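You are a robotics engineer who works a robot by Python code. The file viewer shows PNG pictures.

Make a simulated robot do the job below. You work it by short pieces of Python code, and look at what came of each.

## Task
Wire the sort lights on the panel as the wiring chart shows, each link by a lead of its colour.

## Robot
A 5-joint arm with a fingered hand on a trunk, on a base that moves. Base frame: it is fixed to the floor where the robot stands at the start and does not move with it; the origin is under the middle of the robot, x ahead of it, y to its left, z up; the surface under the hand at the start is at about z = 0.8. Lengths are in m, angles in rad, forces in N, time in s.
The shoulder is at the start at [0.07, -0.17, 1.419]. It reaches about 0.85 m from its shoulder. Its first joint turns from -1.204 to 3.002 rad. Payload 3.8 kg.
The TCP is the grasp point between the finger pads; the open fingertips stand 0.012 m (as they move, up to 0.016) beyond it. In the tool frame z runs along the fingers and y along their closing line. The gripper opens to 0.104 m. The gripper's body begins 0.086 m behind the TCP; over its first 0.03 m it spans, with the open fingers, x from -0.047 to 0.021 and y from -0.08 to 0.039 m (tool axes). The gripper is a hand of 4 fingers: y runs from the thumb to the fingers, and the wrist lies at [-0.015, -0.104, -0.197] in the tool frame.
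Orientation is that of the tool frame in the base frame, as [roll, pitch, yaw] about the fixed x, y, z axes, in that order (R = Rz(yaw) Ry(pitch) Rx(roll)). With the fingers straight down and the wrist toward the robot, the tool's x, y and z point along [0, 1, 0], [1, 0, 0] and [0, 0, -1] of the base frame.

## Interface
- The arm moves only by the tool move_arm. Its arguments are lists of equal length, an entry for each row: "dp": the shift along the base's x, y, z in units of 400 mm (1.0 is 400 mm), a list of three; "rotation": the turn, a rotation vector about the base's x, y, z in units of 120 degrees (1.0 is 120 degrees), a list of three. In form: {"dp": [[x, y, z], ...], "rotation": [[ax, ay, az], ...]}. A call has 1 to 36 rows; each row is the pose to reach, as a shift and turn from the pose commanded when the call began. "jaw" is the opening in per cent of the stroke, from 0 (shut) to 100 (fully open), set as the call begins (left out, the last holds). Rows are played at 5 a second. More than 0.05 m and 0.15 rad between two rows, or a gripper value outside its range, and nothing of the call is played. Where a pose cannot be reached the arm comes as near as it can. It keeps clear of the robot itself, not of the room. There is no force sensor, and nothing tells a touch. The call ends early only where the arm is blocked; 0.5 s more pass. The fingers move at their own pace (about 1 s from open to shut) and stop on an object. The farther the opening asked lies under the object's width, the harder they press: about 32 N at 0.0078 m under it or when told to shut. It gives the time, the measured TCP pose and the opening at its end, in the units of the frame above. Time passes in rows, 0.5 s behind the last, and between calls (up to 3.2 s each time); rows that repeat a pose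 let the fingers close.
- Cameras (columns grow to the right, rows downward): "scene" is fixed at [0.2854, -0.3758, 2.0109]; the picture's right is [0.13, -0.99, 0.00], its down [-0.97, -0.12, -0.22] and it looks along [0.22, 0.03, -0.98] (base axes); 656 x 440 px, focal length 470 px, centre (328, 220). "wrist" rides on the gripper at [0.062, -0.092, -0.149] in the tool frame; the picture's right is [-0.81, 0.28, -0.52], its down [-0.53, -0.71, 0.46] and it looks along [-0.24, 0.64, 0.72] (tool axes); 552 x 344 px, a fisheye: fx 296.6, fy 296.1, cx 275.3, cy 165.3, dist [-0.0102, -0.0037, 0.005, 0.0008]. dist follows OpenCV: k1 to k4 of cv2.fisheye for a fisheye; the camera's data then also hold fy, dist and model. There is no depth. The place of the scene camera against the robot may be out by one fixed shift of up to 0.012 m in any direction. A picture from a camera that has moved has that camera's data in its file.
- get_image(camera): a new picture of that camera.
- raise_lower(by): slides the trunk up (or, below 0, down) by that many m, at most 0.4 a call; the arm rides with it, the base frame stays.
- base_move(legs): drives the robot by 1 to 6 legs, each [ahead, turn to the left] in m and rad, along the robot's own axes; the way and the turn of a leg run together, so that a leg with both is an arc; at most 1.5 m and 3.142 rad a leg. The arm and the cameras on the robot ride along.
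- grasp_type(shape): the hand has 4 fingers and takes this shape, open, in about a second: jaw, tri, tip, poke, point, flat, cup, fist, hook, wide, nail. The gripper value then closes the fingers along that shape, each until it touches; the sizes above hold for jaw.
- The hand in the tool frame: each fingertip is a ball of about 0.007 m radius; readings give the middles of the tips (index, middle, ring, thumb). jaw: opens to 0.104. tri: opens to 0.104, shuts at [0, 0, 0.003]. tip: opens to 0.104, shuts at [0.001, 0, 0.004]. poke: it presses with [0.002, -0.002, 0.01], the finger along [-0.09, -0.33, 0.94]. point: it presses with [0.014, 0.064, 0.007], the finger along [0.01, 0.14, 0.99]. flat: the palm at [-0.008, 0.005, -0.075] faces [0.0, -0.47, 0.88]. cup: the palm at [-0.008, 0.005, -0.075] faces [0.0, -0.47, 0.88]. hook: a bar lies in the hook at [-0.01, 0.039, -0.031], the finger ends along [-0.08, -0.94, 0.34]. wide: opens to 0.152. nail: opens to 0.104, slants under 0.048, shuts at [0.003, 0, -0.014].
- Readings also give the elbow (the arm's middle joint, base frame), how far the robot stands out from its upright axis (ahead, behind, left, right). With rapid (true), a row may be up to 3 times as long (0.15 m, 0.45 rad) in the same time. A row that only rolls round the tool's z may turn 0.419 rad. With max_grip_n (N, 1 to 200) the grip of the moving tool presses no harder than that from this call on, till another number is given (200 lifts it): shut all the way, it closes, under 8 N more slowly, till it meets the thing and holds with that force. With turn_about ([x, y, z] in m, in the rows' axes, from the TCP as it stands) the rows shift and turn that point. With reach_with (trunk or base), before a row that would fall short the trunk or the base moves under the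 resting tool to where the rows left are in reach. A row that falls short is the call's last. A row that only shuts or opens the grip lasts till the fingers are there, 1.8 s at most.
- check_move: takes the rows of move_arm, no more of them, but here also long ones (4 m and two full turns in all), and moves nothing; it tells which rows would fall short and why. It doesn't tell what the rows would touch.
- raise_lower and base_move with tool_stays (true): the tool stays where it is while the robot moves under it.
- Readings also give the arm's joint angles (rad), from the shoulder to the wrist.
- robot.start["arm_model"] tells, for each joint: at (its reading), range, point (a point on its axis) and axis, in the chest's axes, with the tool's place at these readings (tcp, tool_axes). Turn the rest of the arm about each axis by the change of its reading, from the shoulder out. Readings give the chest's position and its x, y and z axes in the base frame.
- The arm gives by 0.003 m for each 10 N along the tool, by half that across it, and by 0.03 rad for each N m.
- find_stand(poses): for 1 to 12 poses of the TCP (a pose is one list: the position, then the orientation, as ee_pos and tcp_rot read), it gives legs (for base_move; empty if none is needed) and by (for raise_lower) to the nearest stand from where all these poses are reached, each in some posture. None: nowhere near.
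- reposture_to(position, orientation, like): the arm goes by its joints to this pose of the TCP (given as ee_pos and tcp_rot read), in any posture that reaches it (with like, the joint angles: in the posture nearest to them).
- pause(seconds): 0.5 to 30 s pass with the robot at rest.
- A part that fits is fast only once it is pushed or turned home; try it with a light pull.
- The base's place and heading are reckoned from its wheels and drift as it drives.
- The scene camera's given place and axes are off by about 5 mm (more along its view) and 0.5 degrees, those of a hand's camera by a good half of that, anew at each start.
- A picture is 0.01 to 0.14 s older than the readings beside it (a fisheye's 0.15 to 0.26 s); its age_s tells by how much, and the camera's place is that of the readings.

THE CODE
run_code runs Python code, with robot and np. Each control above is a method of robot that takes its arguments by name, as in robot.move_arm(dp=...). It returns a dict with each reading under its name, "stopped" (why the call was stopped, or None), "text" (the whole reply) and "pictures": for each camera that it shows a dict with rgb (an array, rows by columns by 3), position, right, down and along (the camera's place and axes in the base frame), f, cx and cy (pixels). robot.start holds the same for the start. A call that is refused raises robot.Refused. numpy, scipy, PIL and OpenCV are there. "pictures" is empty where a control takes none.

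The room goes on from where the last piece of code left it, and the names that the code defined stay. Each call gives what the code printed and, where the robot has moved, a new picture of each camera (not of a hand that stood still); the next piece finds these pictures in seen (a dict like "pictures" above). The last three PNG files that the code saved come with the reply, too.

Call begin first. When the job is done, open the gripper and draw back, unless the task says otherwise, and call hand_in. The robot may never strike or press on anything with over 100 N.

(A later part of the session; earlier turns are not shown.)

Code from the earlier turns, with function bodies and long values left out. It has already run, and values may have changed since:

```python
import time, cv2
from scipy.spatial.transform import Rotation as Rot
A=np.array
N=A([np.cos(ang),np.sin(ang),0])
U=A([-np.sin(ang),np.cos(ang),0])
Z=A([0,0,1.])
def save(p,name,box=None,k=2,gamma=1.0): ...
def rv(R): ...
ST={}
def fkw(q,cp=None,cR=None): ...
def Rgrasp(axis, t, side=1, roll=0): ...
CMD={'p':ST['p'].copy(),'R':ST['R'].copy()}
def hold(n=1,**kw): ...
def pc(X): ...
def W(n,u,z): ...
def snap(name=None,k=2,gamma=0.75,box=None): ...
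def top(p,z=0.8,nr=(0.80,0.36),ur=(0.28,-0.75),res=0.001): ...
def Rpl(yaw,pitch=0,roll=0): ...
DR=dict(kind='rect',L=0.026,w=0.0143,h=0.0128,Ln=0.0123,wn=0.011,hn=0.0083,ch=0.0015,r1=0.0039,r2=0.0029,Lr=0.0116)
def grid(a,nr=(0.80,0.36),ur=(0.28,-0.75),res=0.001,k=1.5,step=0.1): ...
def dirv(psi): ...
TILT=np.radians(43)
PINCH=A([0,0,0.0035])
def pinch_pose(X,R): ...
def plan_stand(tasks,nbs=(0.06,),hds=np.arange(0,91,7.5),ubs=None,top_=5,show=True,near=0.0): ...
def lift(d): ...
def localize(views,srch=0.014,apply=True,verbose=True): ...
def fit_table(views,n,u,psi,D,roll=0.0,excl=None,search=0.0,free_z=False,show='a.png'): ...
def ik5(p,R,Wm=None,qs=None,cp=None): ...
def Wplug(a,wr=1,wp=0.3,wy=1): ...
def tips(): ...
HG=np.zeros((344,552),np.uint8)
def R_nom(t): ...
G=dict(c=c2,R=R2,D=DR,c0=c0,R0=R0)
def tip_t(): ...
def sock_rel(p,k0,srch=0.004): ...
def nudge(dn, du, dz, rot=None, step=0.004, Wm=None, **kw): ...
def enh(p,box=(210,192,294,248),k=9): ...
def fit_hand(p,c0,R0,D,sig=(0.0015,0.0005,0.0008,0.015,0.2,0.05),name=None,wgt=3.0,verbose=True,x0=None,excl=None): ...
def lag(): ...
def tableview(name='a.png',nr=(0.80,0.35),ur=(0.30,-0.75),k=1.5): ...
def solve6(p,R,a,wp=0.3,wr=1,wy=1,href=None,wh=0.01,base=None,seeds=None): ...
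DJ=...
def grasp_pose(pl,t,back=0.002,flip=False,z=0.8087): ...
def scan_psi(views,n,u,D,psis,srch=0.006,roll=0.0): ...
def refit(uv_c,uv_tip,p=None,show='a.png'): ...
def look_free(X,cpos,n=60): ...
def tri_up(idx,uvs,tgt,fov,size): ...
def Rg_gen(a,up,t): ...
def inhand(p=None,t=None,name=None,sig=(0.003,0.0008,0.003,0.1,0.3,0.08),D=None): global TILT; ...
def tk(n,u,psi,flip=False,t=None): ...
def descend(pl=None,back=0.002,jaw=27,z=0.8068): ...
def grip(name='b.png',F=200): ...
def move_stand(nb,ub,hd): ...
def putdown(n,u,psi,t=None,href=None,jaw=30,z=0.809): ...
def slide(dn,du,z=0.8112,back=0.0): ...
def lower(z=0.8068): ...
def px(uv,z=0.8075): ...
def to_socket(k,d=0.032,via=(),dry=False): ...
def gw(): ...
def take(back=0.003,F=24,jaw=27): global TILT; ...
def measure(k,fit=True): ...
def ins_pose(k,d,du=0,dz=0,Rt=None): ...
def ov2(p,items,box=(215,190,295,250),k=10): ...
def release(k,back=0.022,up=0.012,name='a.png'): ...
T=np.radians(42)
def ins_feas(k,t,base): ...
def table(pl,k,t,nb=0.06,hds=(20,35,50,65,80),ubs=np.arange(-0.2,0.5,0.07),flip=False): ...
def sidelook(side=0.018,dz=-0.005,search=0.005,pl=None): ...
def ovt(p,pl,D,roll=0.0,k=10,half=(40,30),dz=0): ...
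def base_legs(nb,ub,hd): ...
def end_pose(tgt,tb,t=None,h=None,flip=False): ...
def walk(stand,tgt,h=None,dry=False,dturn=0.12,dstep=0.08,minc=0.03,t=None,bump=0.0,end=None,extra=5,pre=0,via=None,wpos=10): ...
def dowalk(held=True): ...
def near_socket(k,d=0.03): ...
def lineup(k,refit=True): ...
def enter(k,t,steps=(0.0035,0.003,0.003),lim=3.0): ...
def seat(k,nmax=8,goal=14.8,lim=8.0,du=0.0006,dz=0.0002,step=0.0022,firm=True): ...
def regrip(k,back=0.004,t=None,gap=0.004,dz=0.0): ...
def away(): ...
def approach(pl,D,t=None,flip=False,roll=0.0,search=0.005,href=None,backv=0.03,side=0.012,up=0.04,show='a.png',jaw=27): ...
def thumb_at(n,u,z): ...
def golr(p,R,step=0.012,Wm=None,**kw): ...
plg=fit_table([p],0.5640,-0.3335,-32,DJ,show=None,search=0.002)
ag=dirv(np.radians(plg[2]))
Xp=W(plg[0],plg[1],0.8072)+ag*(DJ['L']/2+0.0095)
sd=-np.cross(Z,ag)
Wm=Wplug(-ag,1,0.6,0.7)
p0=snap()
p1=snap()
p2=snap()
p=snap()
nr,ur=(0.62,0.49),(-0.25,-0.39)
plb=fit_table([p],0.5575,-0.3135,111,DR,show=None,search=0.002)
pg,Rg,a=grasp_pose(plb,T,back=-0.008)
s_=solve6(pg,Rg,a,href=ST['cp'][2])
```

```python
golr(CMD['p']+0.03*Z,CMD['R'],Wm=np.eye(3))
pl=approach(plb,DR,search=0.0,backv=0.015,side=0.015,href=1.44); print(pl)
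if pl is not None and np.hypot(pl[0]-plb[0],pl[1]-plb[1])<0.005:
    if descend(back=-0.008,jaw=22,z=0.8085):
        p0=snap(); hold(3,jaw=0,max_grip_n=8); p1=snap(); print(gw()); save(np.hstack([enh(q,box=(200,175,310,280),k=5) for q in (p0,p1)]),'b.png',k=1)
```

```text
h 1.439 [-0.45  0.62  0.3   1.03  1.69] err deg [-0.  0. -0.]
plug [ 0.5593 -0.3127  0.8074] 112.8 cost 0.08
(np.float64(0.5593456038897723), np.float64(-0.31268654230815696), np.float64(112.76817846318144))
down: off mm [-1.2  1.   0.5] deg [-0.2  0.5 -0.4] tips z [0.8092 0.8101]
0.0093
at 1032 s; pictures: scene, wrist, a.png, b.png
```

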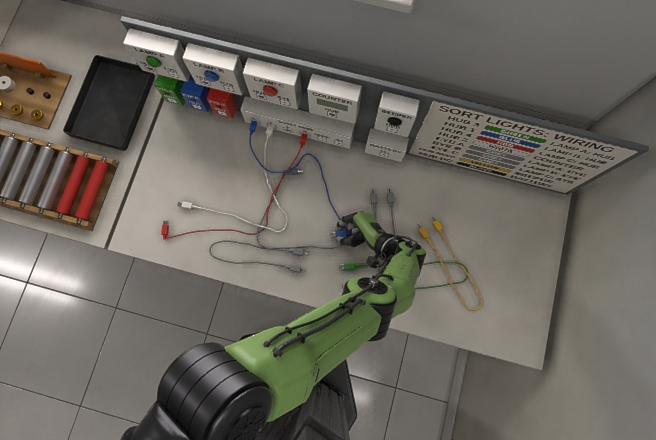

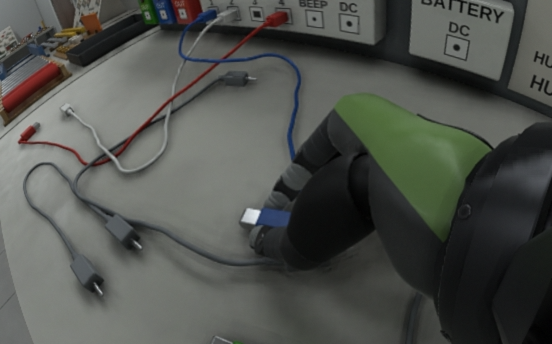

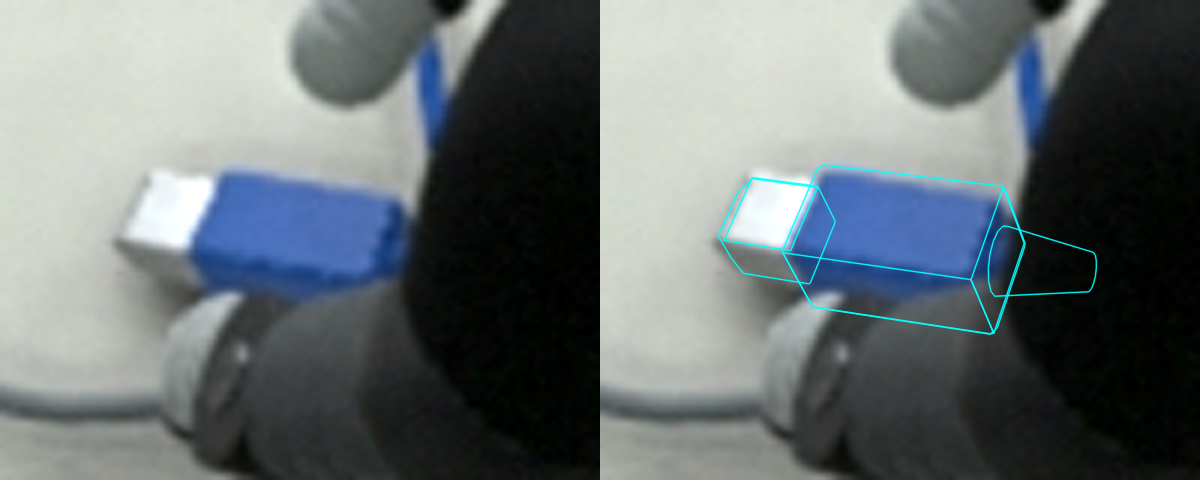

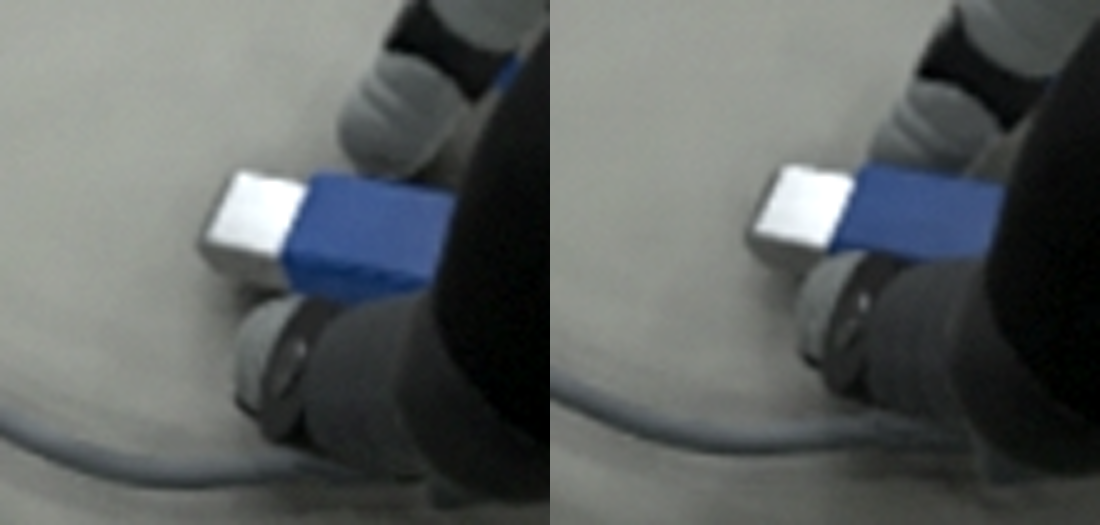

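```python
R1=Rgrasp(dirv(np.radians(120)),T); golr(CMD['p']+0.06*U-0.003*N+0.002*Z,R1,step=0.005,Wm=Wplug(dirv(np.radians(120)),1,0.6,0.3)); print(gw(),np.round(ST['q'],2),np.round(np.degrees(Wplug(dirv(np.radians(120)),1,1,1)@rv(ST['R']@R1.T)),1))
lower(0.8075); hold(1); p0=snap(); hold(3,jaw=22); hold(2); p1=snap()
x=ST['R']@R_nom(T)[:,0]; psi=np.degrees(np.arctan2(x@U,x@N)); c=pc(ST['p']+ST['R']@PINCH-0.006*x)[0]
pl=fit_table([p1],c[0],c[1],psi,DR,search=0.004,show=None); G['pl']=pl; save(np.vstack([ovt(p0,pl,DR,k=5,half=(50,35)),ovt(p1,pl,DR,k=5,half=(50,35))]),'a.png',k=1); print(psi,c)
```

```text
0.0122 [-0.55  0.65  0.7   0.75  1.66] [-0.5  1.  -3.9]
tips z [0.8091 0.8112]
plug [ 0.5591 -0.2523  0.8074] 127.2 cost 0.28
116.01275561269202 [ 0.5562 -0.2505  0.8093]
at 1038 s; pictures: scene, wrist, a.png
```

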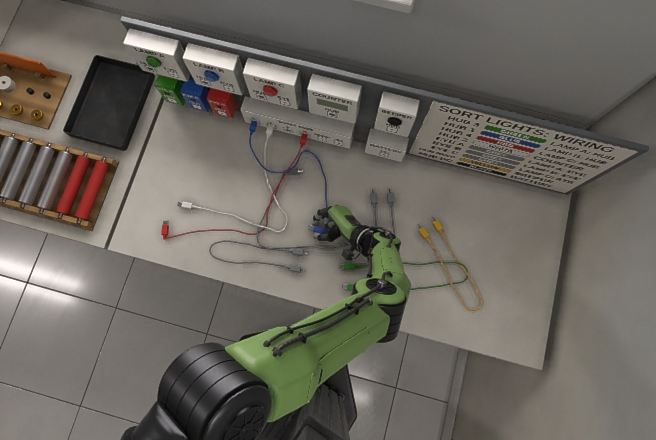

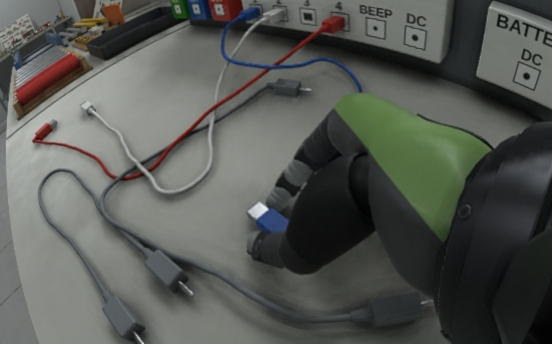

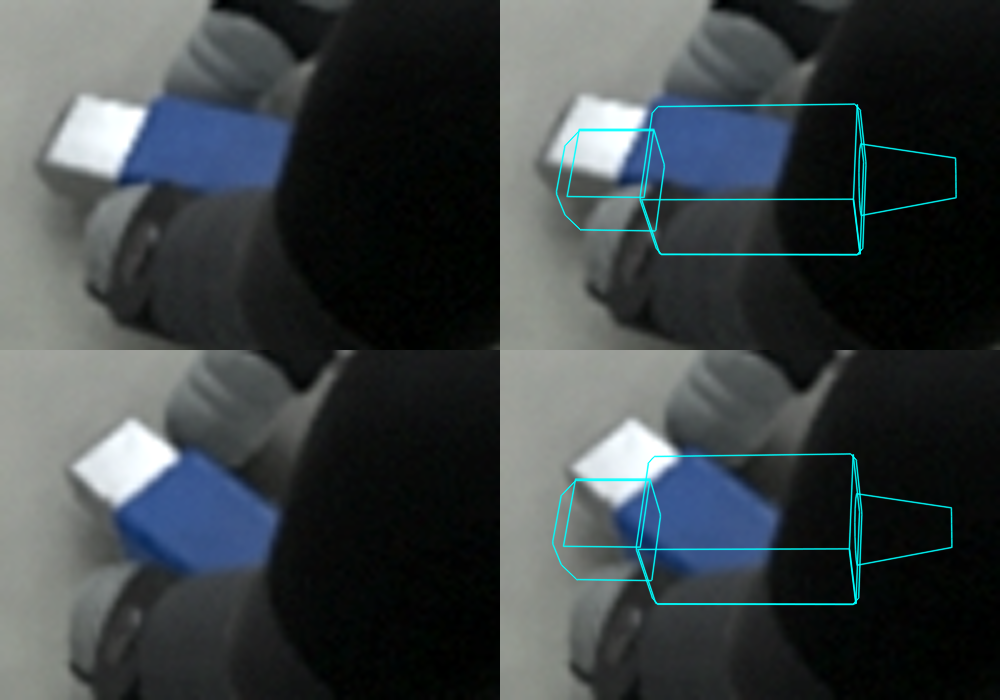

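```python
pl=fit_table([p1],0.553,-0.251,86,DR,search=0.004,show=None); G['pl']=pl; save(ovt(p1,pl,DR,k=6,half=(50,40)),'a.png',k=1)
for psi in (85,92,100):
    pg,Rg,a=grasp_pose((pl[0],pl[1],psi),T,back=0.003); print(psi,solve6(pg,Rg,a,href=ST['cp'][2]))
    print(np.round(np.degrees(Wplug(a,1,1,1)@rv(fkw(ik5(pg,Rg,Wplug(a,1,0.6,0.7)))[1]@Rg.T)),1))
```

```text
plug [ 0.5533 -0.2523  0.8074] 85.8 cost 0.06
85 (np.float64(15.363375642820053), np.float64(1.330040693845957), array([-1.1019,  1.1635,  1.9513, -1.0083,  2.4233]), array([ 3.4542, 38.3325, -0.8417]))
[  4.7 -12.2  16.5]
92 (np.float64(12.912186480477308), np.float64(1.4799999999999998), array([-0.646 ,  0.6522,  1.1412, -0.1233,  1.8184]), array([ 9.5782, 22.2199,  4.459 ]))
[  2.3 -11.4  11. ]
100 (np.float64(16.94610773438444), np.float64(1.4799999999999998), array([-0.2067,  0.5238,  0.0849,  0.978 ,  1.6776]), array([ 1.2437, -1.5558,  1.2482]))
[ -0.4 -10.1   4.8]
at 1038 s; pictures: a.png
```

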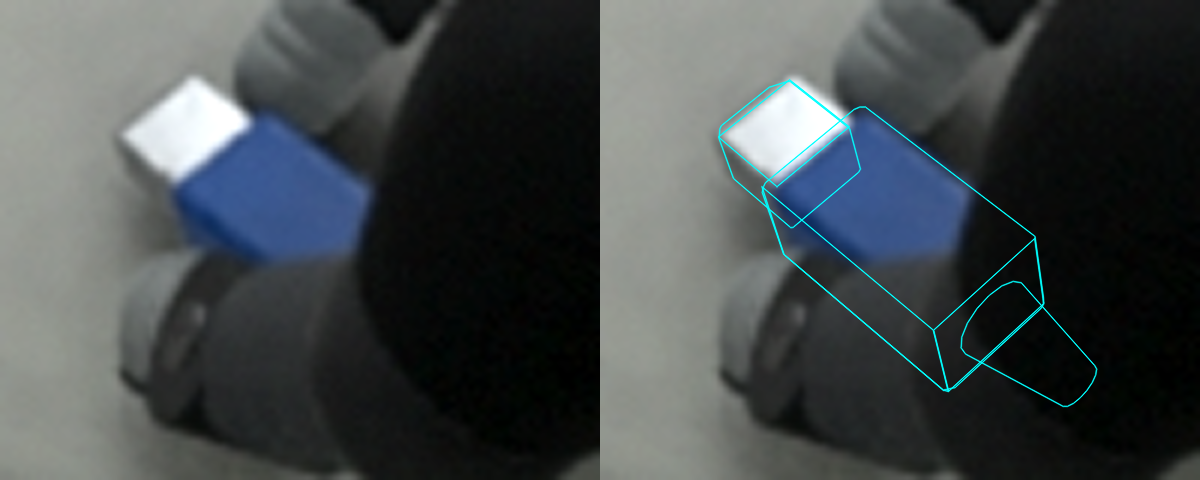

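```python
hold(3,jaw=32); golr(CMD['p']+0.05*Z,CMD['R'],Wm=np.eye(3)); a=dirv(np.radians(116)); golr(CMD['p']-0.05*a+0.01*np.cross(Z,a),CMD['R'],Wm=np.eye(3)); hold(3); p=snap()
nr,ur=(0.64,0.46),(-0.18,-0.39)
save(grid(top(p,z=0.812,nr=nr,ur=ur),nr=nr,ur=ur,k=4,step=0.02),'b.png',k=1)
```

```text
at 1044 s; pictures: scene, wrist, b.png
```

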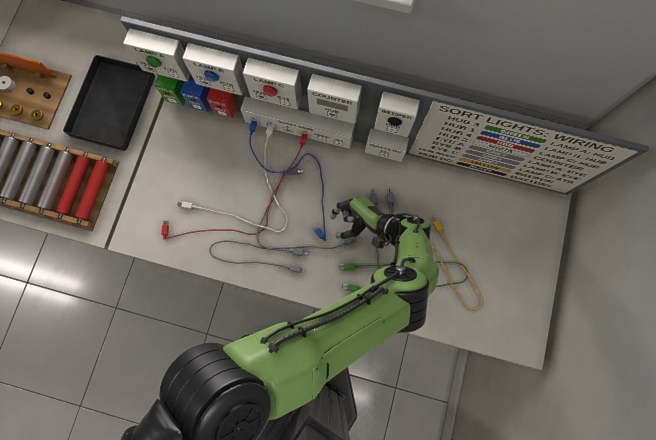

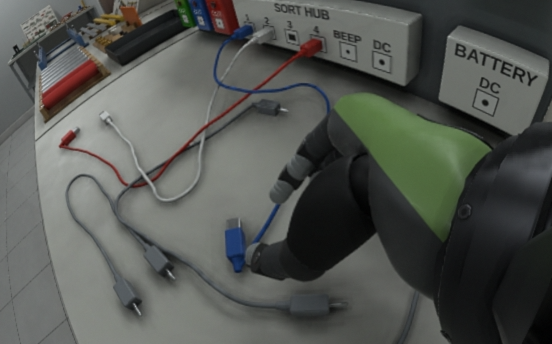

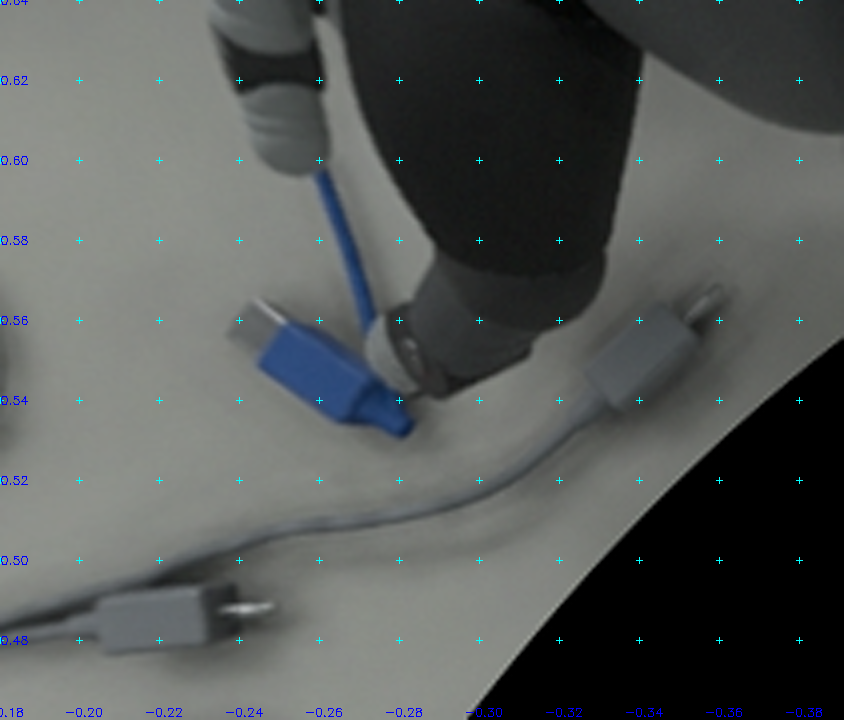

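```python
pl=fit_table([p],0.547,-0.260,55,DR,search=0.004,show=None); PLB=pl
def stands(pl,t=None,flip=False,nbs=(0.06,0.0,-0.08),hds=(10,25,40,55,70,85),ubs=None,top_=8,near=0.3):
    return plan_stand([tk(*pl,flip=flip,t=T if t is None else t)],nbs=nbs,hds=hds,ubs=pl[1]+np.arange(-0.5,0.71,0.05) if ubs is None else ubs,top_=top_,near=near)
L=stands(pl)
```

```text
plug [ 0.5473 -0.2587  0.8074] 55.8 cost 0.15
54 stands
cost 0.47 nb -0.080 ub -0.259 hd 40.0 | h 1.177 q [-0.28, 0.85, 2.06, -1.11, 2.09] s [1.0, -0.5, 1.2] r [0.1, 0.9, 0.4]
cost 0.53 nb -0.080 ub -0.359 hd 55.0 | h 1.155 q [-0.39, 1.05, 2.13, -1.32, 2.46] s [-1.0, 0.6, -1.6] r [0.1, -1.0, -0.2]
cost 0.54 nb 0.000 ub 0.091 hd 25.0 | h 1.373 q [-0.42, 0.81, 1.05, 0.17, 1.95] s [2.0, -0.6, -1.4] r [0.3, 0.7, 0.6]
cost 0.56 nb 0.000 ub 0.041 hd 25.0 | h 1.396 q [-0.36, 0.7, 1.1, 0.09, 1.83] s [1.7, -0.5, -0.9] r [0.3, 0.7, 0.6]
cost 0.59 nb 0.000 ub 0.141 hd 25.0 | h 1.350 q [-0.46, 0.9, 0.97, 0.29, 2.04] s [2.4, -1.0, -1.9] r [0.4, 0.7, 0.6]
cost 0.59 nb 0.000 ub -0.159 hd 25.0 | h 1.191 q [-0.39, 0.75, 2.17, -0.97, 1.88] s [1.3, -0.0, 0.8] r [0.1, 0.9, 0.4]
cost 0.63 nb -0.080 ub -0.459 hd 70.0 | h 1.179 q [-0.47, 1.1, 2.03, -1.39, 2.71] s [-1.0, 0.8, -1.8] r [0.1, -1.0, -0.1]
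cost 0.64 nb 0.060 ub 0.141 hd 25.0 | h 1.414 q [-0.38, 0.74, 0.71, 0.49, 1.87] s [1.8, -1.4, -2.1] r [0.5, 0.5, 0.7]
at 1044 s; pictures: none, as the robot has not moved
```

```python
lift(0.04); golr(CMD['p']+0.05*Z,CMD['R'],Wm=np.eye(3))
ok=move_stand(-0.08,-0.27,43)
if ok: pl=approach(PLB,DR,search=0.002,backv=0.03,side=0.012); print(pl)
```

```text
loc ['LBh', 'LBe', 'LCh', 'LCe', 'CNT', 'H3', 'HDC', 'BAT'] shift mm [ 2.7 -1.4 -0.4] yaw deg 0.02 rms 0.13 sig [0.5 0.6 0.5 1.7]
loc ['LBh', 'LBe', 'LCh', 'LCe', 'CNT', 'H3', 'HDC', 'BAT'] shift mm [ 0.  -0.  -0.4] yaw deg 0.0 rms 0.13 sig [0.5 0.6 0.5 1.7]
stand [-0.079 -0.268  1.421] 42.5
h 1.169 [-0.33  0.93  2.09 -1.14  2.21] err deg [-0. -0. -0.]
plug [ 0.5441 -0.2596  0.8074] 55.8 cost 0.24
(np.float64(0.5441270465326989), np.float64(-0.2596295096959542), np.float64(55.800361057653895))
at 1067 s; pictures: scene, wrist, a.png
```

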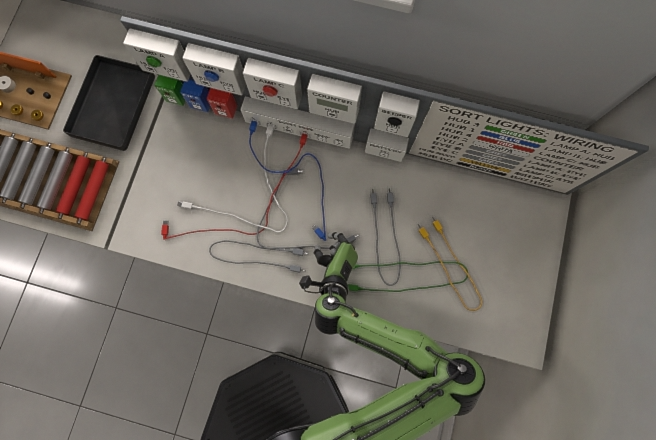

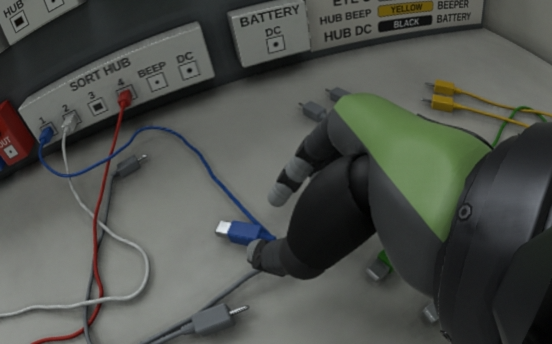

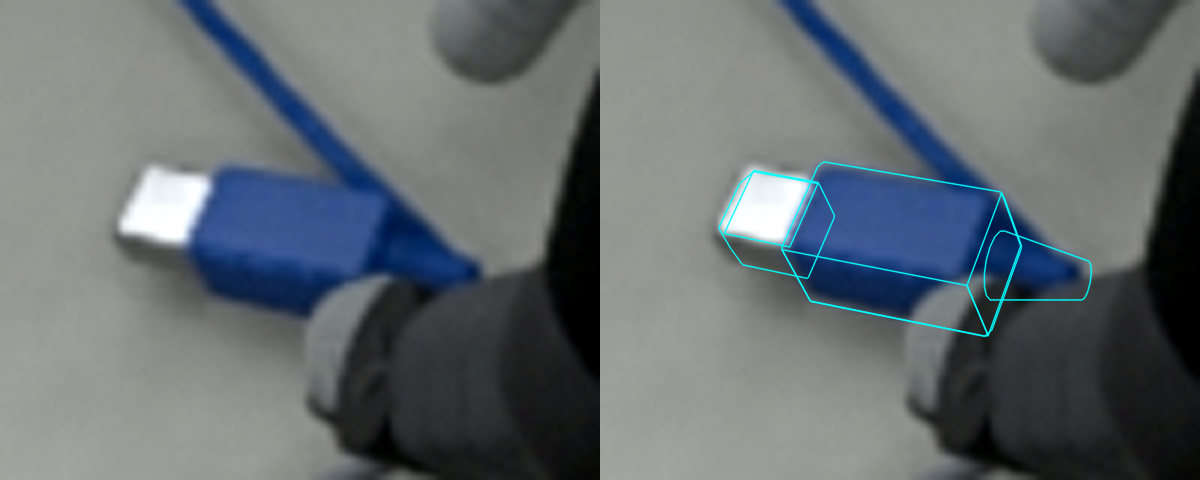

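```python
def inhand(name='a.png',k=8):
    hold(1); p=snap(); c,R=fit_hand(p,G['c0'],G['R0'],G['D'],sig=(0.0015,0.0005,0.0008,0.015,0.2,0.03)); G.update(c=c,R=R)
    save(np.hstack([ov2(G['ref'],[(G['c0'],G['R0'],G['D'])],k=k),ov2(p,[(c,R,G['D'])],k=k)]),name,k=1); return p
ok=take(back=-0.005,F=24,jaw=20); print(ok)
if ok: p=inhand()
```

```text
down: off mm [0.  0.1 3. ] deg [-0.2 -0.2  0.1] tips z [0.8096 0.8104]
grip 0.0112 0.0077 [0.0012, 0.0124, 0.0041] [-0.0013, -0.0108, 0.002]
plug [ 0.5455 -0.2597  0.8074] 57.9 cost 0.33
 table: centre [-5.6 -0.8 -2.2] [0.2 0.2 2. ]
 lifted 0.0081
True
in hand: centre [-6.9 -0.4 -1.6] roll,pitch,yaw [-1.6  5.3  2.3] tip [18.4  0.6 -3.9] cost 0.37
at 1074 s; pictures: scene, wrist, b.png, a.png
```

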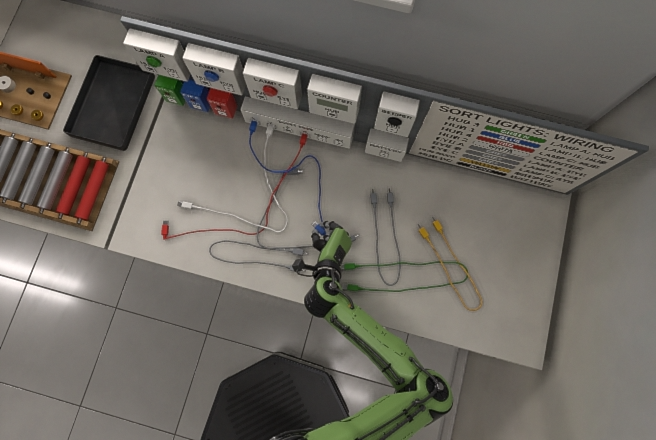

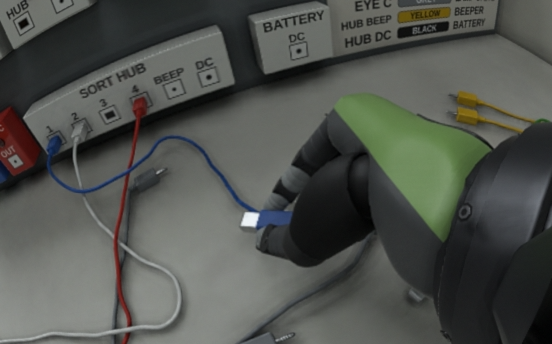

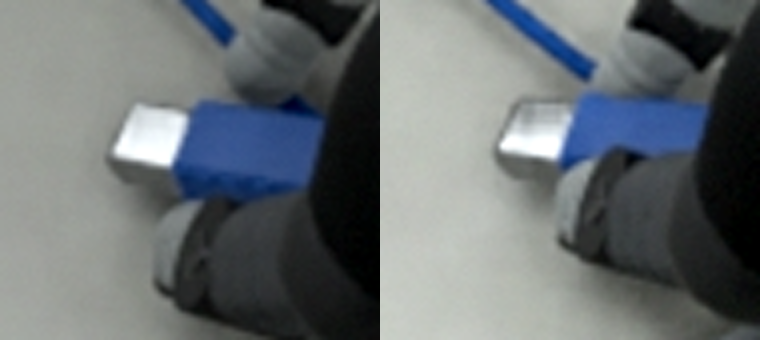

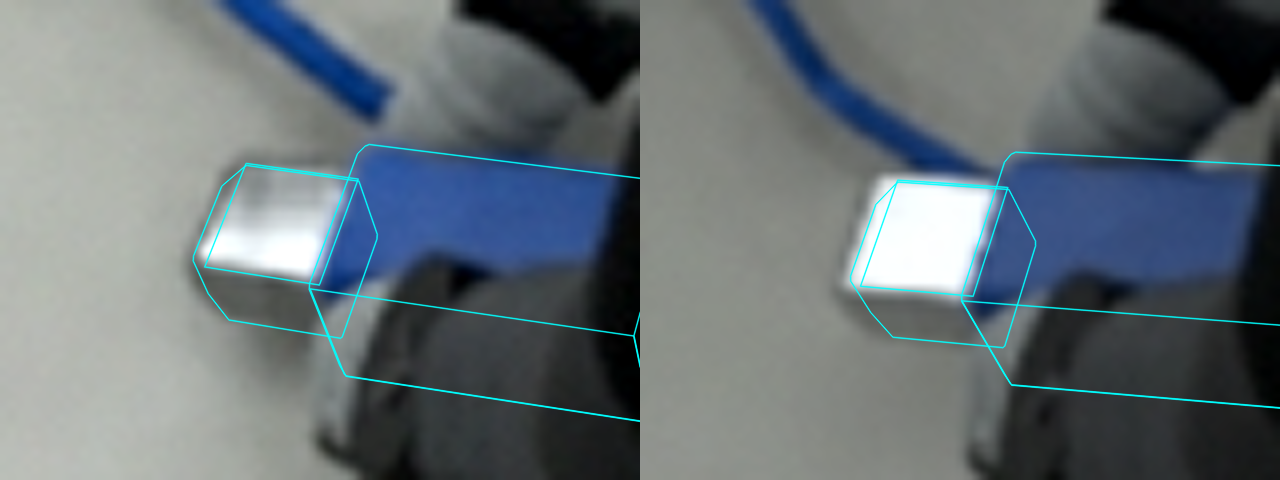

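```python
lift(0.05)
walk((0.06,0.31,38),(0.67,0.075,1.03,0),dry=True,bump=0.03,via=(-0.12,0.10),extra=3)
```

```text
end h 1.425 [-0.44  1.    1.95 -1.65  2.88] [-0. -0. -0.]
[0.0, 0.12] h 1.30 [-0.37, 0.91, 2.06, -1.3, 2.36] [0.54, -0.24, 0.91] psi 51 up -9 c 0.072
[0.0, 0.12] h 1.33 [-0.43, 0.93, 2.02, -1.44, 2.53] [0.54, -0.23, 0.92] psi 44 up -12 c 0.077
[0.0, 0.12] h 1.35 [-0.48, 0.93, 1.98, -1.57, 2.68] [0.53, -0.22, 0.92] psi 37 up -14 c 0.086
[0.0, 0.12] h 1.37 [-0.54, 0.93, 1.94, -1.68, 2.8] [0.53, -0.21, 0.92] psi 32 up -16 c 0.093
[0.0, 0.12] h 1.38 [-0.6, 0.92, 1.9, -1.78, 2.88] [0.52, -0.19, 0.93] psi 29 up -16 c 0.094
[0.07, 0.0] h 1.40 [-0.64, 0.88, 1.97, -1.84, 2.92] [0.5, -0.14, 0.95] psi 27 up -18 c 0.099
[0.07, 0.0] h 1.43 [-0.7, 0.84, 2.04, -1.89, 2.92] [0.49, -0.09, 0.97] psi 26 up -21 c 0.116
[0.07, 0.0] h 1.45 [-0.76, 0.81, 2.08, -1.92, 2.92] [0.48, -0.04, 0.98] psi 24 up -24 c 0.132
[0.07, 0.0] h 1.47 [-0.83, 0.79, 2.08, -1.93, 2.92] [0.49, -0.0, 0.99] psi 22 up -27 c 0.146
[0.07, 0.0] h 1.48 [-0.9, 0.79, 2.05, -1.93, 2.92] [0.5, 0.03, 1.01] psi 18 up -30 c 0.157
[0.07, 0.0] h 1.48 [-0.97, 0.8, 1.99, -1.93, 2.92] [0.52, 0.05, 1.01] psi 13 up -31 c 0.165
[0.07, 0.0] h 1.48 [-1.02, 0.8, 1.86, -1.93, 2.92] [0.55, 0.06, 1.02] psi 6 up -30 c 0.166
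[0.07, 0.0] h 1.48 [-1.02, 0.79, 1.69, -1.93, 2.92] [0.59, 0.07, 1.03] psi -3 up -26 c 0.166
[0.0, -0.11] h 1.48 [-0.94, 0.84, 1.71, -1.93, 2.92] [0.6, 0.07, 1.03] psi -4 up -24 c 0.154
[0.0, -0.11] h 1.48 [-0.84, 0.89, 1.75, -1.93, 2.92] [0.6, 0.07, 1.03] psi -5 up -21 c 0.150
[0.0, -0.11] h 1.48 [-0.74, 0.92, 1.8, -1.93, 2.92] [0.61, 0.07, 1.03] psi -5 up -18 c 0.146
[0.0, -0.11] h 1.47 [-0.65, 0.95, 1.87, -1.88, 2.92] [0.62, 0.07, 1.03] psi -4 up -15 c 0.141
[0.0, -0.11] h 1.45 [-0.56, 0.97, 1.94, -1.8, 2.92] [0.63, 0.07, 1.03] psi -2 up -12 c 0.133
[0.0, -0.11] h 1.44 [-0.49, 0.98, 2.0, -1.7, 2.92] [0.64, 0.07, 1.03] psi 0 up -7 c 0.125
[0, 0] h 1.43 [-0.47, 0.98, 1.99, -1.68, 2.92] [0.65, 0.07, 1.03] psi 1 up -6 c 0.121
[0, 0] h 1.43 [-0.45, 0.99, 1.97, -1.67, 2.9] [0.66, 0.07, 1.03] psi 1 up -5 c 0.112
[0, 0] h 1.43 [-0.44, 1.0, 1.95, -1.65, 2.88] [0.67, 0.08, 1.03] psi 2 up -5 c 0.104
walk [[0.0, 0.59], [0.59, 0.0], [0.0, -0.67]] ok
at 1076 s; pictures: scene, wrist
```

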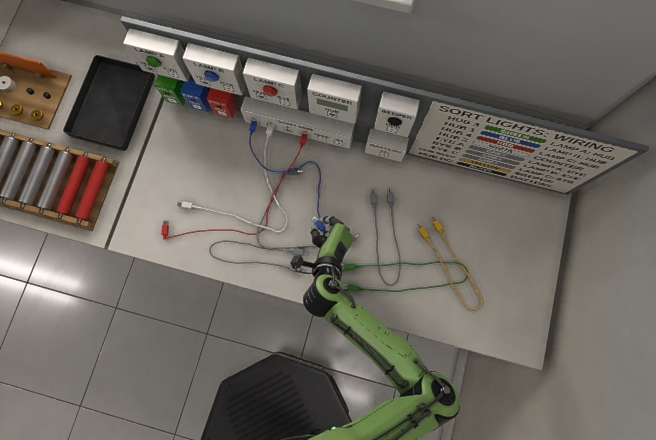

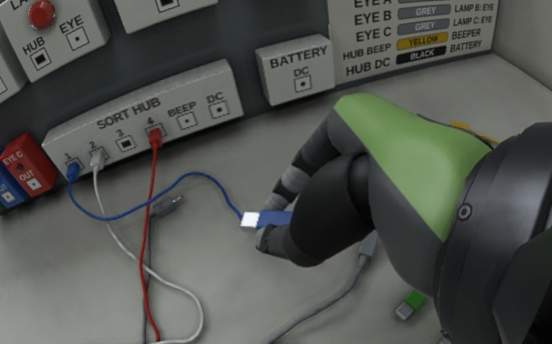

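```python
ok=walk((0.06,0.32,36),(0.67,0.075,1.03,0),bump=0.03,via=(-0.12,0.20),extra=3)
if ok: p=inhand(); localize([p],0.014); sc=tableview('b.png')
```

```text
end h 1.417 [-0.41  1.    1.96 -1.65  2.83] [-0. -0. -0.]
walked [0.058 0.314 1.42 ] 36.0 tool [0.667 0.07  1.036] gw 0.0094
in hand: centre [-5.3 -0.5 -1.8] roll,pitch,yaw [-2.7  3.4  6.6] tip [19.9  2.4 -3.4] cost 0.36
loc ['LAe', 'LBh', 'LBe', 'LCh', 'CNT', 'EC', 'H3'] shift mm [-0.7 -1.4 -0.6] yaw deg 0.2 rms 0.11 sig [0.5 0.5 0.4 1.5]
at 1143 s; pictures: scene, wrist, a.png, b.png
```

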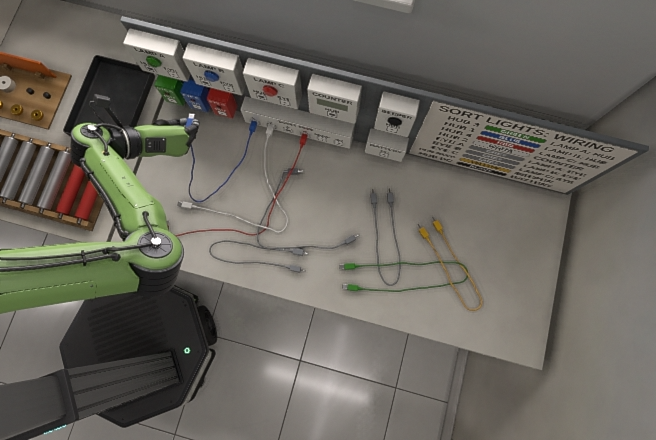

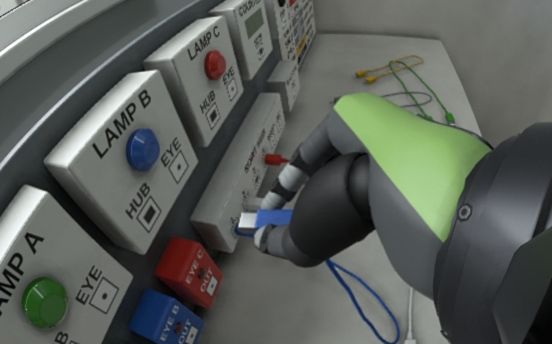

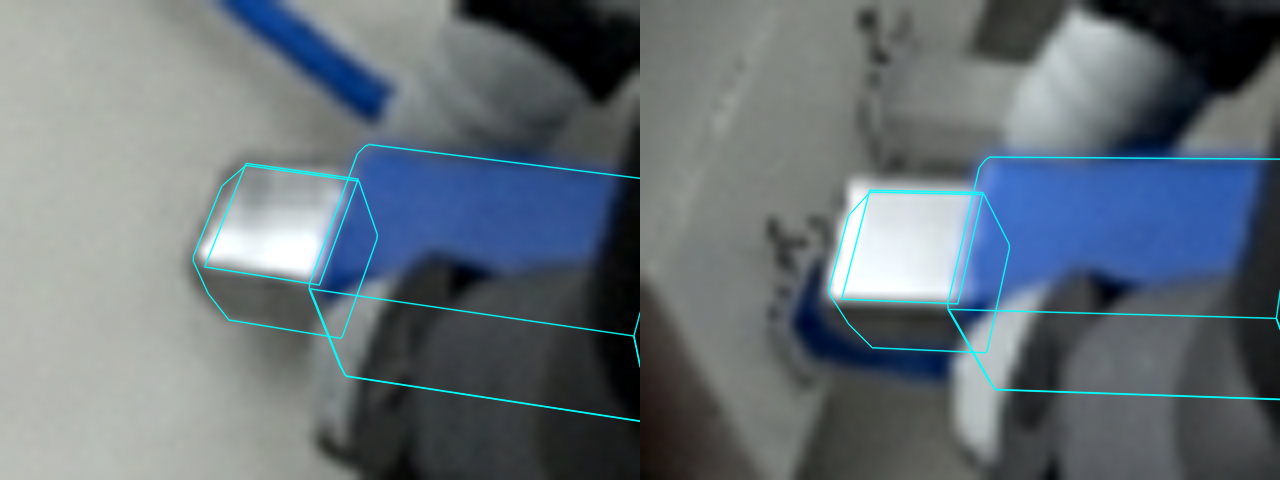

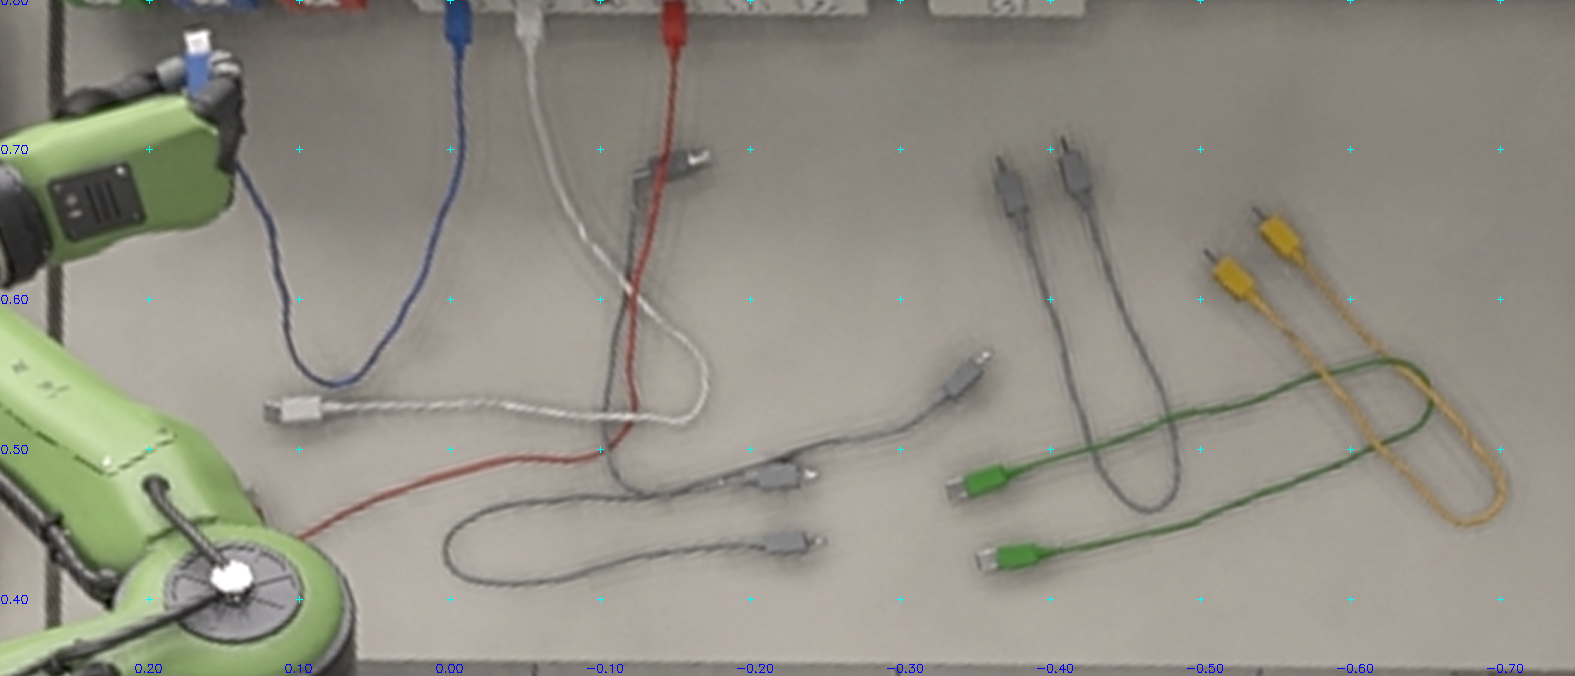

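```python
SIG=[0.0015,0.0005,0.0008,0.03,0.2,0.08]
def measure(k,fit=True):
    p=snap(); X=sock_rel(p,k)
    if fit:
        c,R=fit_hand(p,G['c0'],G['R0'],G['D'],sig=SIG); G.update(c=c,R=R)
    t=ST['p']+ST['R']@tip_t()-X; e=rv(np.stack([N,U,Z],1).T@ST['R']@G['R']@Rpl(0,0,G['roll']).T); t=A([t@N,t@U,t[2]])
    print(' tip to socket mm (n,u,z)',np.round(t*1e3,1),'angles',np.round(np.degrees(e),1)); return p,t,e
if near_socket('LBh',0.035):
    hold(1); p,t,e=measure('LBh'); a=ov2(p,[(G['c'],G['R'],G['D'])],k=8)
    nudge(-0.022-t[0],-t[1],-t[2],-e*0.6); hold(1); p,t,e=measure('LBh'); save(np.hstack([a,ov2(p,[(G['c'],G['R'],G['D'])],k=8)]),'a.png',k=1)
```

```text
insert h 1.356 [-0.03  0.94  1.72 -1.67  2.64] [0. 0. 0.]
 seen ['LBh', 'LBe', 'LCh', 'EC'] shift [-0.2  0.5 -0.4]
in hand: centre [-4.2 -1.4 -3.7] roll,pitch,yaw [ -0.7 -14.1   9.3] tip [20.1  2.7  2.4] cost 0.33
 tip to socket mm (n,u,z) [-33.4  -0.1   8.7] angles [ -1.  -18.7   1.9]
 seen ['LBh', 'LCh'] shift [0.6 0.7 0.8]
in hand: centre [-5.6 -1.3 -1.9] roll,pitch,yaw [-0.5 -0.8  9.3] tip [19.5  2.8 -1.6] cost 0.15
 tip to socket mm (n,u,z) [-24.1   0.6  -4.4] angles [-1.6  5.4 -0.3]
at 1152 s; pictures: scene, wrist, a.png
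```

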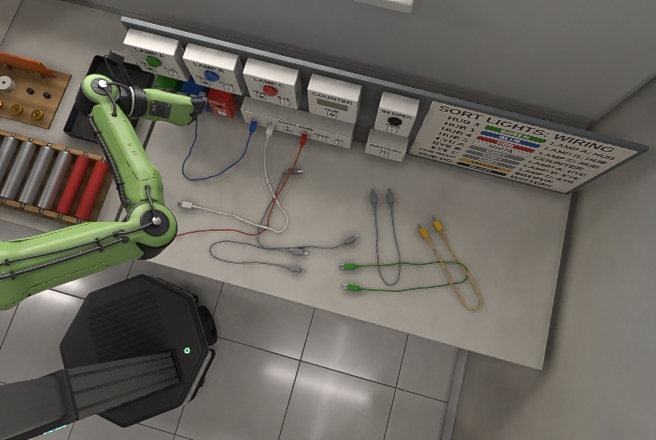

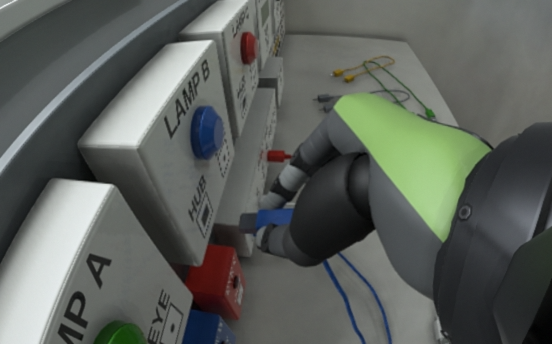

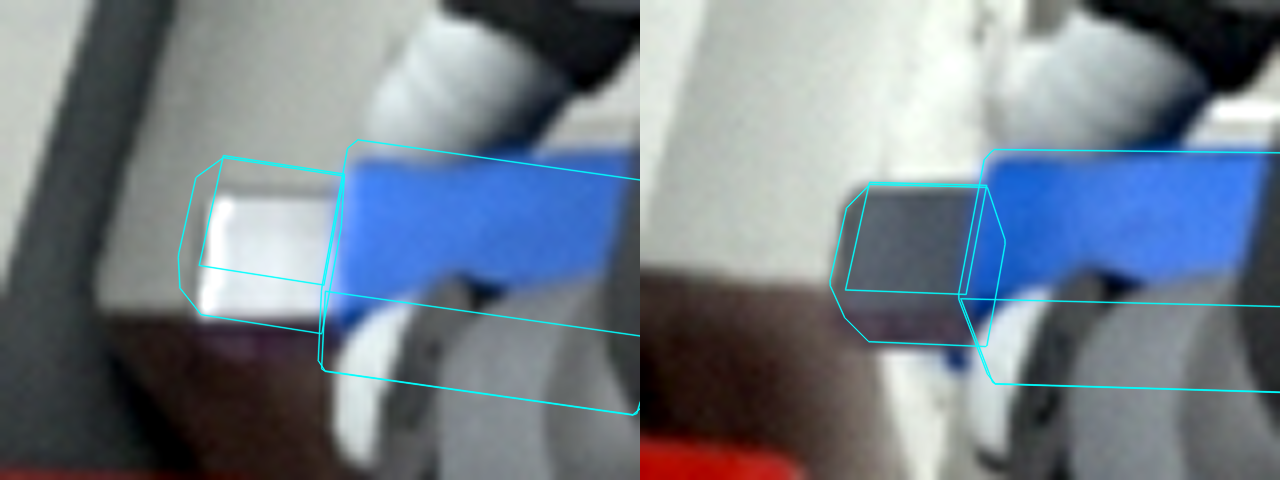

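```python
print(gw(),ST['r']['fingertips'])
Rn=R_nom(TILT); ims=[]
for yaw,pit in ((10,0),(13,2),(13,-4)):
    R0=Rn@Rot.from_rotvec(np.radians([0,pit,yaw])).as_matrix(); c0=PINCH+Rn@A([-5.6,-1.3,-1.9])*1e-3
    c,R=fit_hand(p,c0,R0,G['D'],sig=(0.0015,0.001,0.0008,0.03,0.05,0.03)); ims.append(ov2(p,[(c,R,G['D'])],box=(228,195,300,245),k=7))
m=enh(p,box=(228,195,300,245),k=7).copy(); m[cv2.resize(HG[195:245,228:300],None,fx=7,fy=7,interpolation=cv2.INTER_NEAREST)>0]//=2
save(np.vstack([np.hstack(ims[:2]),np.hstack([ims[2],m])]),'a.png',k=1)
```

```text
0.009 [[0.0016, 0.0129, 0.0053], [-0.0092, -0.0017, -0.0587], [-0.0247, -0.0044, -0.0659], [-0.0018, -0.0111, 0.0026]]
in hand: centre [-5.7 -1.3 -1.8] roll,pitch,yaw [-0.6 -1.4 10.1] tip [19.3  3.1 -1.2] cost 0.13
in hand: centre [-5.7 -1.7 -1.9] roll,pitch,yaw [-1.  -2.4 11.8] tip [19.2  3.5 -0.9] cost 0.14
in hand: centre [-5.7 -1.7 -2.2] roll,pitch,yaw [-0.9 -4.7 12.8] tip [19.   3.9 -0.2] cost 0.14
at 1152 s; pictures: a.png
```

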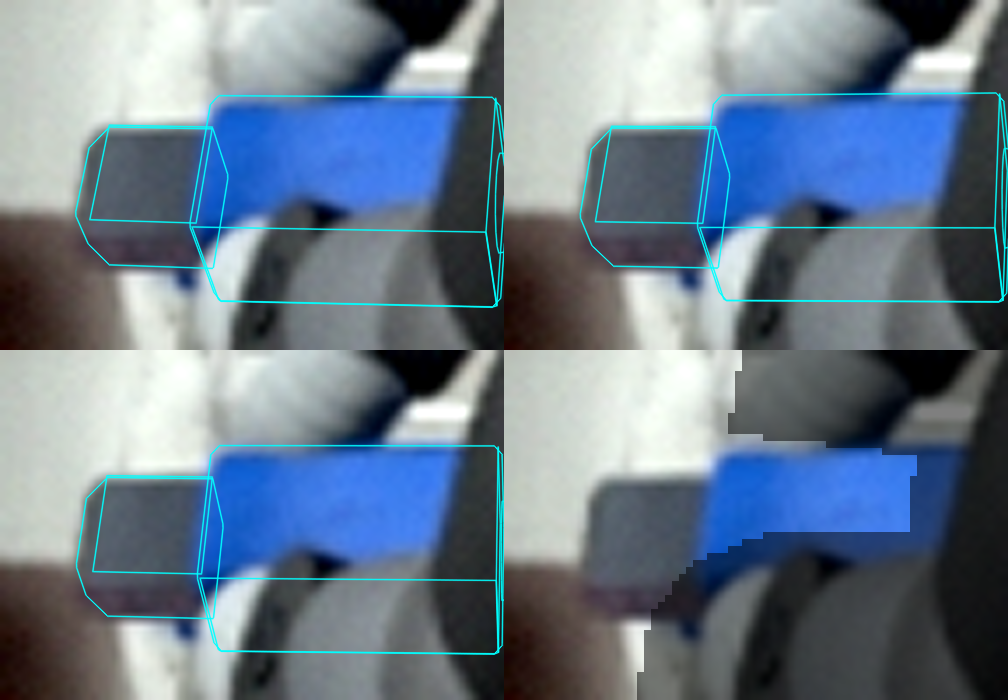

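```python
ims=[]
R0=Rn@Rot.from_rotvec(np.radians([0,0,11])).as_matrix(); c0=PINCH+Rn@A([-5.7,-1.4,-1.9])*1e-3
for r_ in (0,-8):
    c,R=fit_hand(p,c0,Rn@Rot.from_rotvec(np.radians([r_,0,11])).as_matrix(),G['D'],sig=(0.0015,0.001,0.0008,0.15,0.06,0.04)); ims.append(ov2(p,[(c,R,G['D'])],box=(228,195,300,245),k=7))
G['c0'],G['R0']=c0,R0; SIG=[0.0015,0.0008,0.0008,0.1,0.06,0.04]
p,t,e=measure('LBh'); nudge(-0.02-t[0],-t[1],-t[2],-e*A([0.3,0.9,0.9])); hold(1); p,t,e=measure('LBh'); ims.append(ov2(p,[(G['c'],G['R'],G['D'])],box=(228,195,300,245),k=7)); save(np.hstack(ims),'a.png',k=1)
```

```text
in hand: centre [-5.8 -1.4 -1.8] roll,pitch,yaw [-3.  -2.  10.6] tip [19.2  3.3 -1.1] cost 0.13
in hand: centre [-5.8 -1.5 -1.8] roll,pitch,yaw [-5.7 -2.  10.5] tip [19.2  3.2 -1.2] cost 0.13
 seen ['LBh', 'LCh'] shift [0.6 0.7 0.8]
in hand: centre [-5.8 -1.4 -1.9] roll,pitch,yaw [-2.2 -2.4 10.8] tip [19.2  3.4 -0.9] cost 0.13
 tip to socket mm (n,u,z) [-24.2   1.2  -3.7] angles [-3.3  4.   1.3]
 seen ['LBh', 'LCh', 'EC'] shift [-0.2  1.  -0. ]
in hand: centre [-5.3 -1.4 -1.5] roll,pitch,yaw [-4.7 -0.7  8.2] tip [19.9  2.2 -1.4] cost 0.17
 tip to socket mm (n,u,z) [-18.3  -1.2   0. ] angles [-4.5  2.3 -1.9]
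at 1153 s; pictures: scene, wrist, a.png
```

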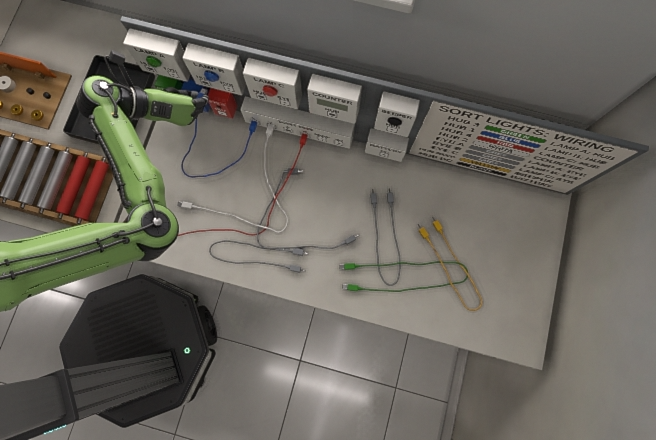

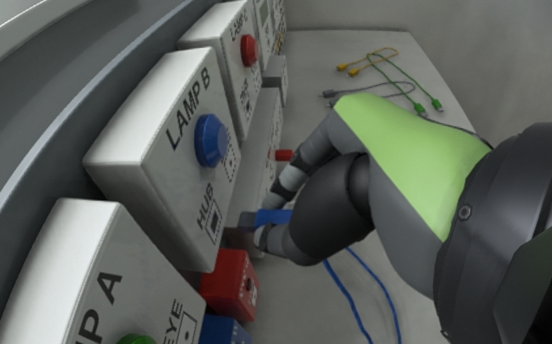

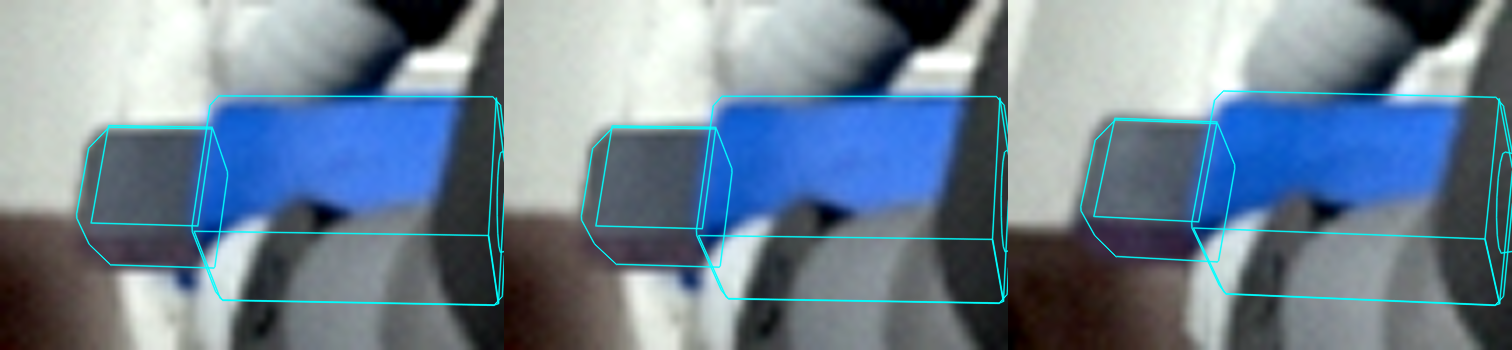

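```python
nudge(-0.012-t[0],-t[1]*0.8,-t[2],-e*A([0.8,0.6,0.5])); hold(1); p,t,e=measure('LBh'); a=ov2(p,[(G['c'],G['R'],G['D'])],box=(215,190,295,250),k=7)
nudge(-0.004-t[0],-t[1]*0.8,-t[2]*0.8,-e*0.3); hold(1); p,t,e=measure('LBh',fit=False); save(np.hstack([a,ov2(p,[(G['c'],G['R'],G['D'])],box=(215,190,295,250),k=7)]),'a.png',k=1); print(lag(),np.round(ST['q'],2))
```

```text
seen ['LBh'] shift [-1.5  0.2 -0.3]
in hand: centre [-5.3 -1.5 -1.5] roll,pitch,yaw [-4.4 -1.2  6.4] tip [20.   1.3 -1.1] cost 0.13
 tip to socket mm (n,u,z) [-11.8  -1.2   0.1] angles [-3.   0.  -3.9]
 seen ['LBh'] shift [-1.1 -0.1 -0.2]
 tip to socket mm (n,u,z) [-3.9 -1.1  0.7] angles [-2.6 -0.3 -3.4]
[ 1.2 -0.3  3. ] [ 0.04  0.91  1.7  -1.77  2.57]
at 1155 s; pictures: scene, wrist, a.png
```

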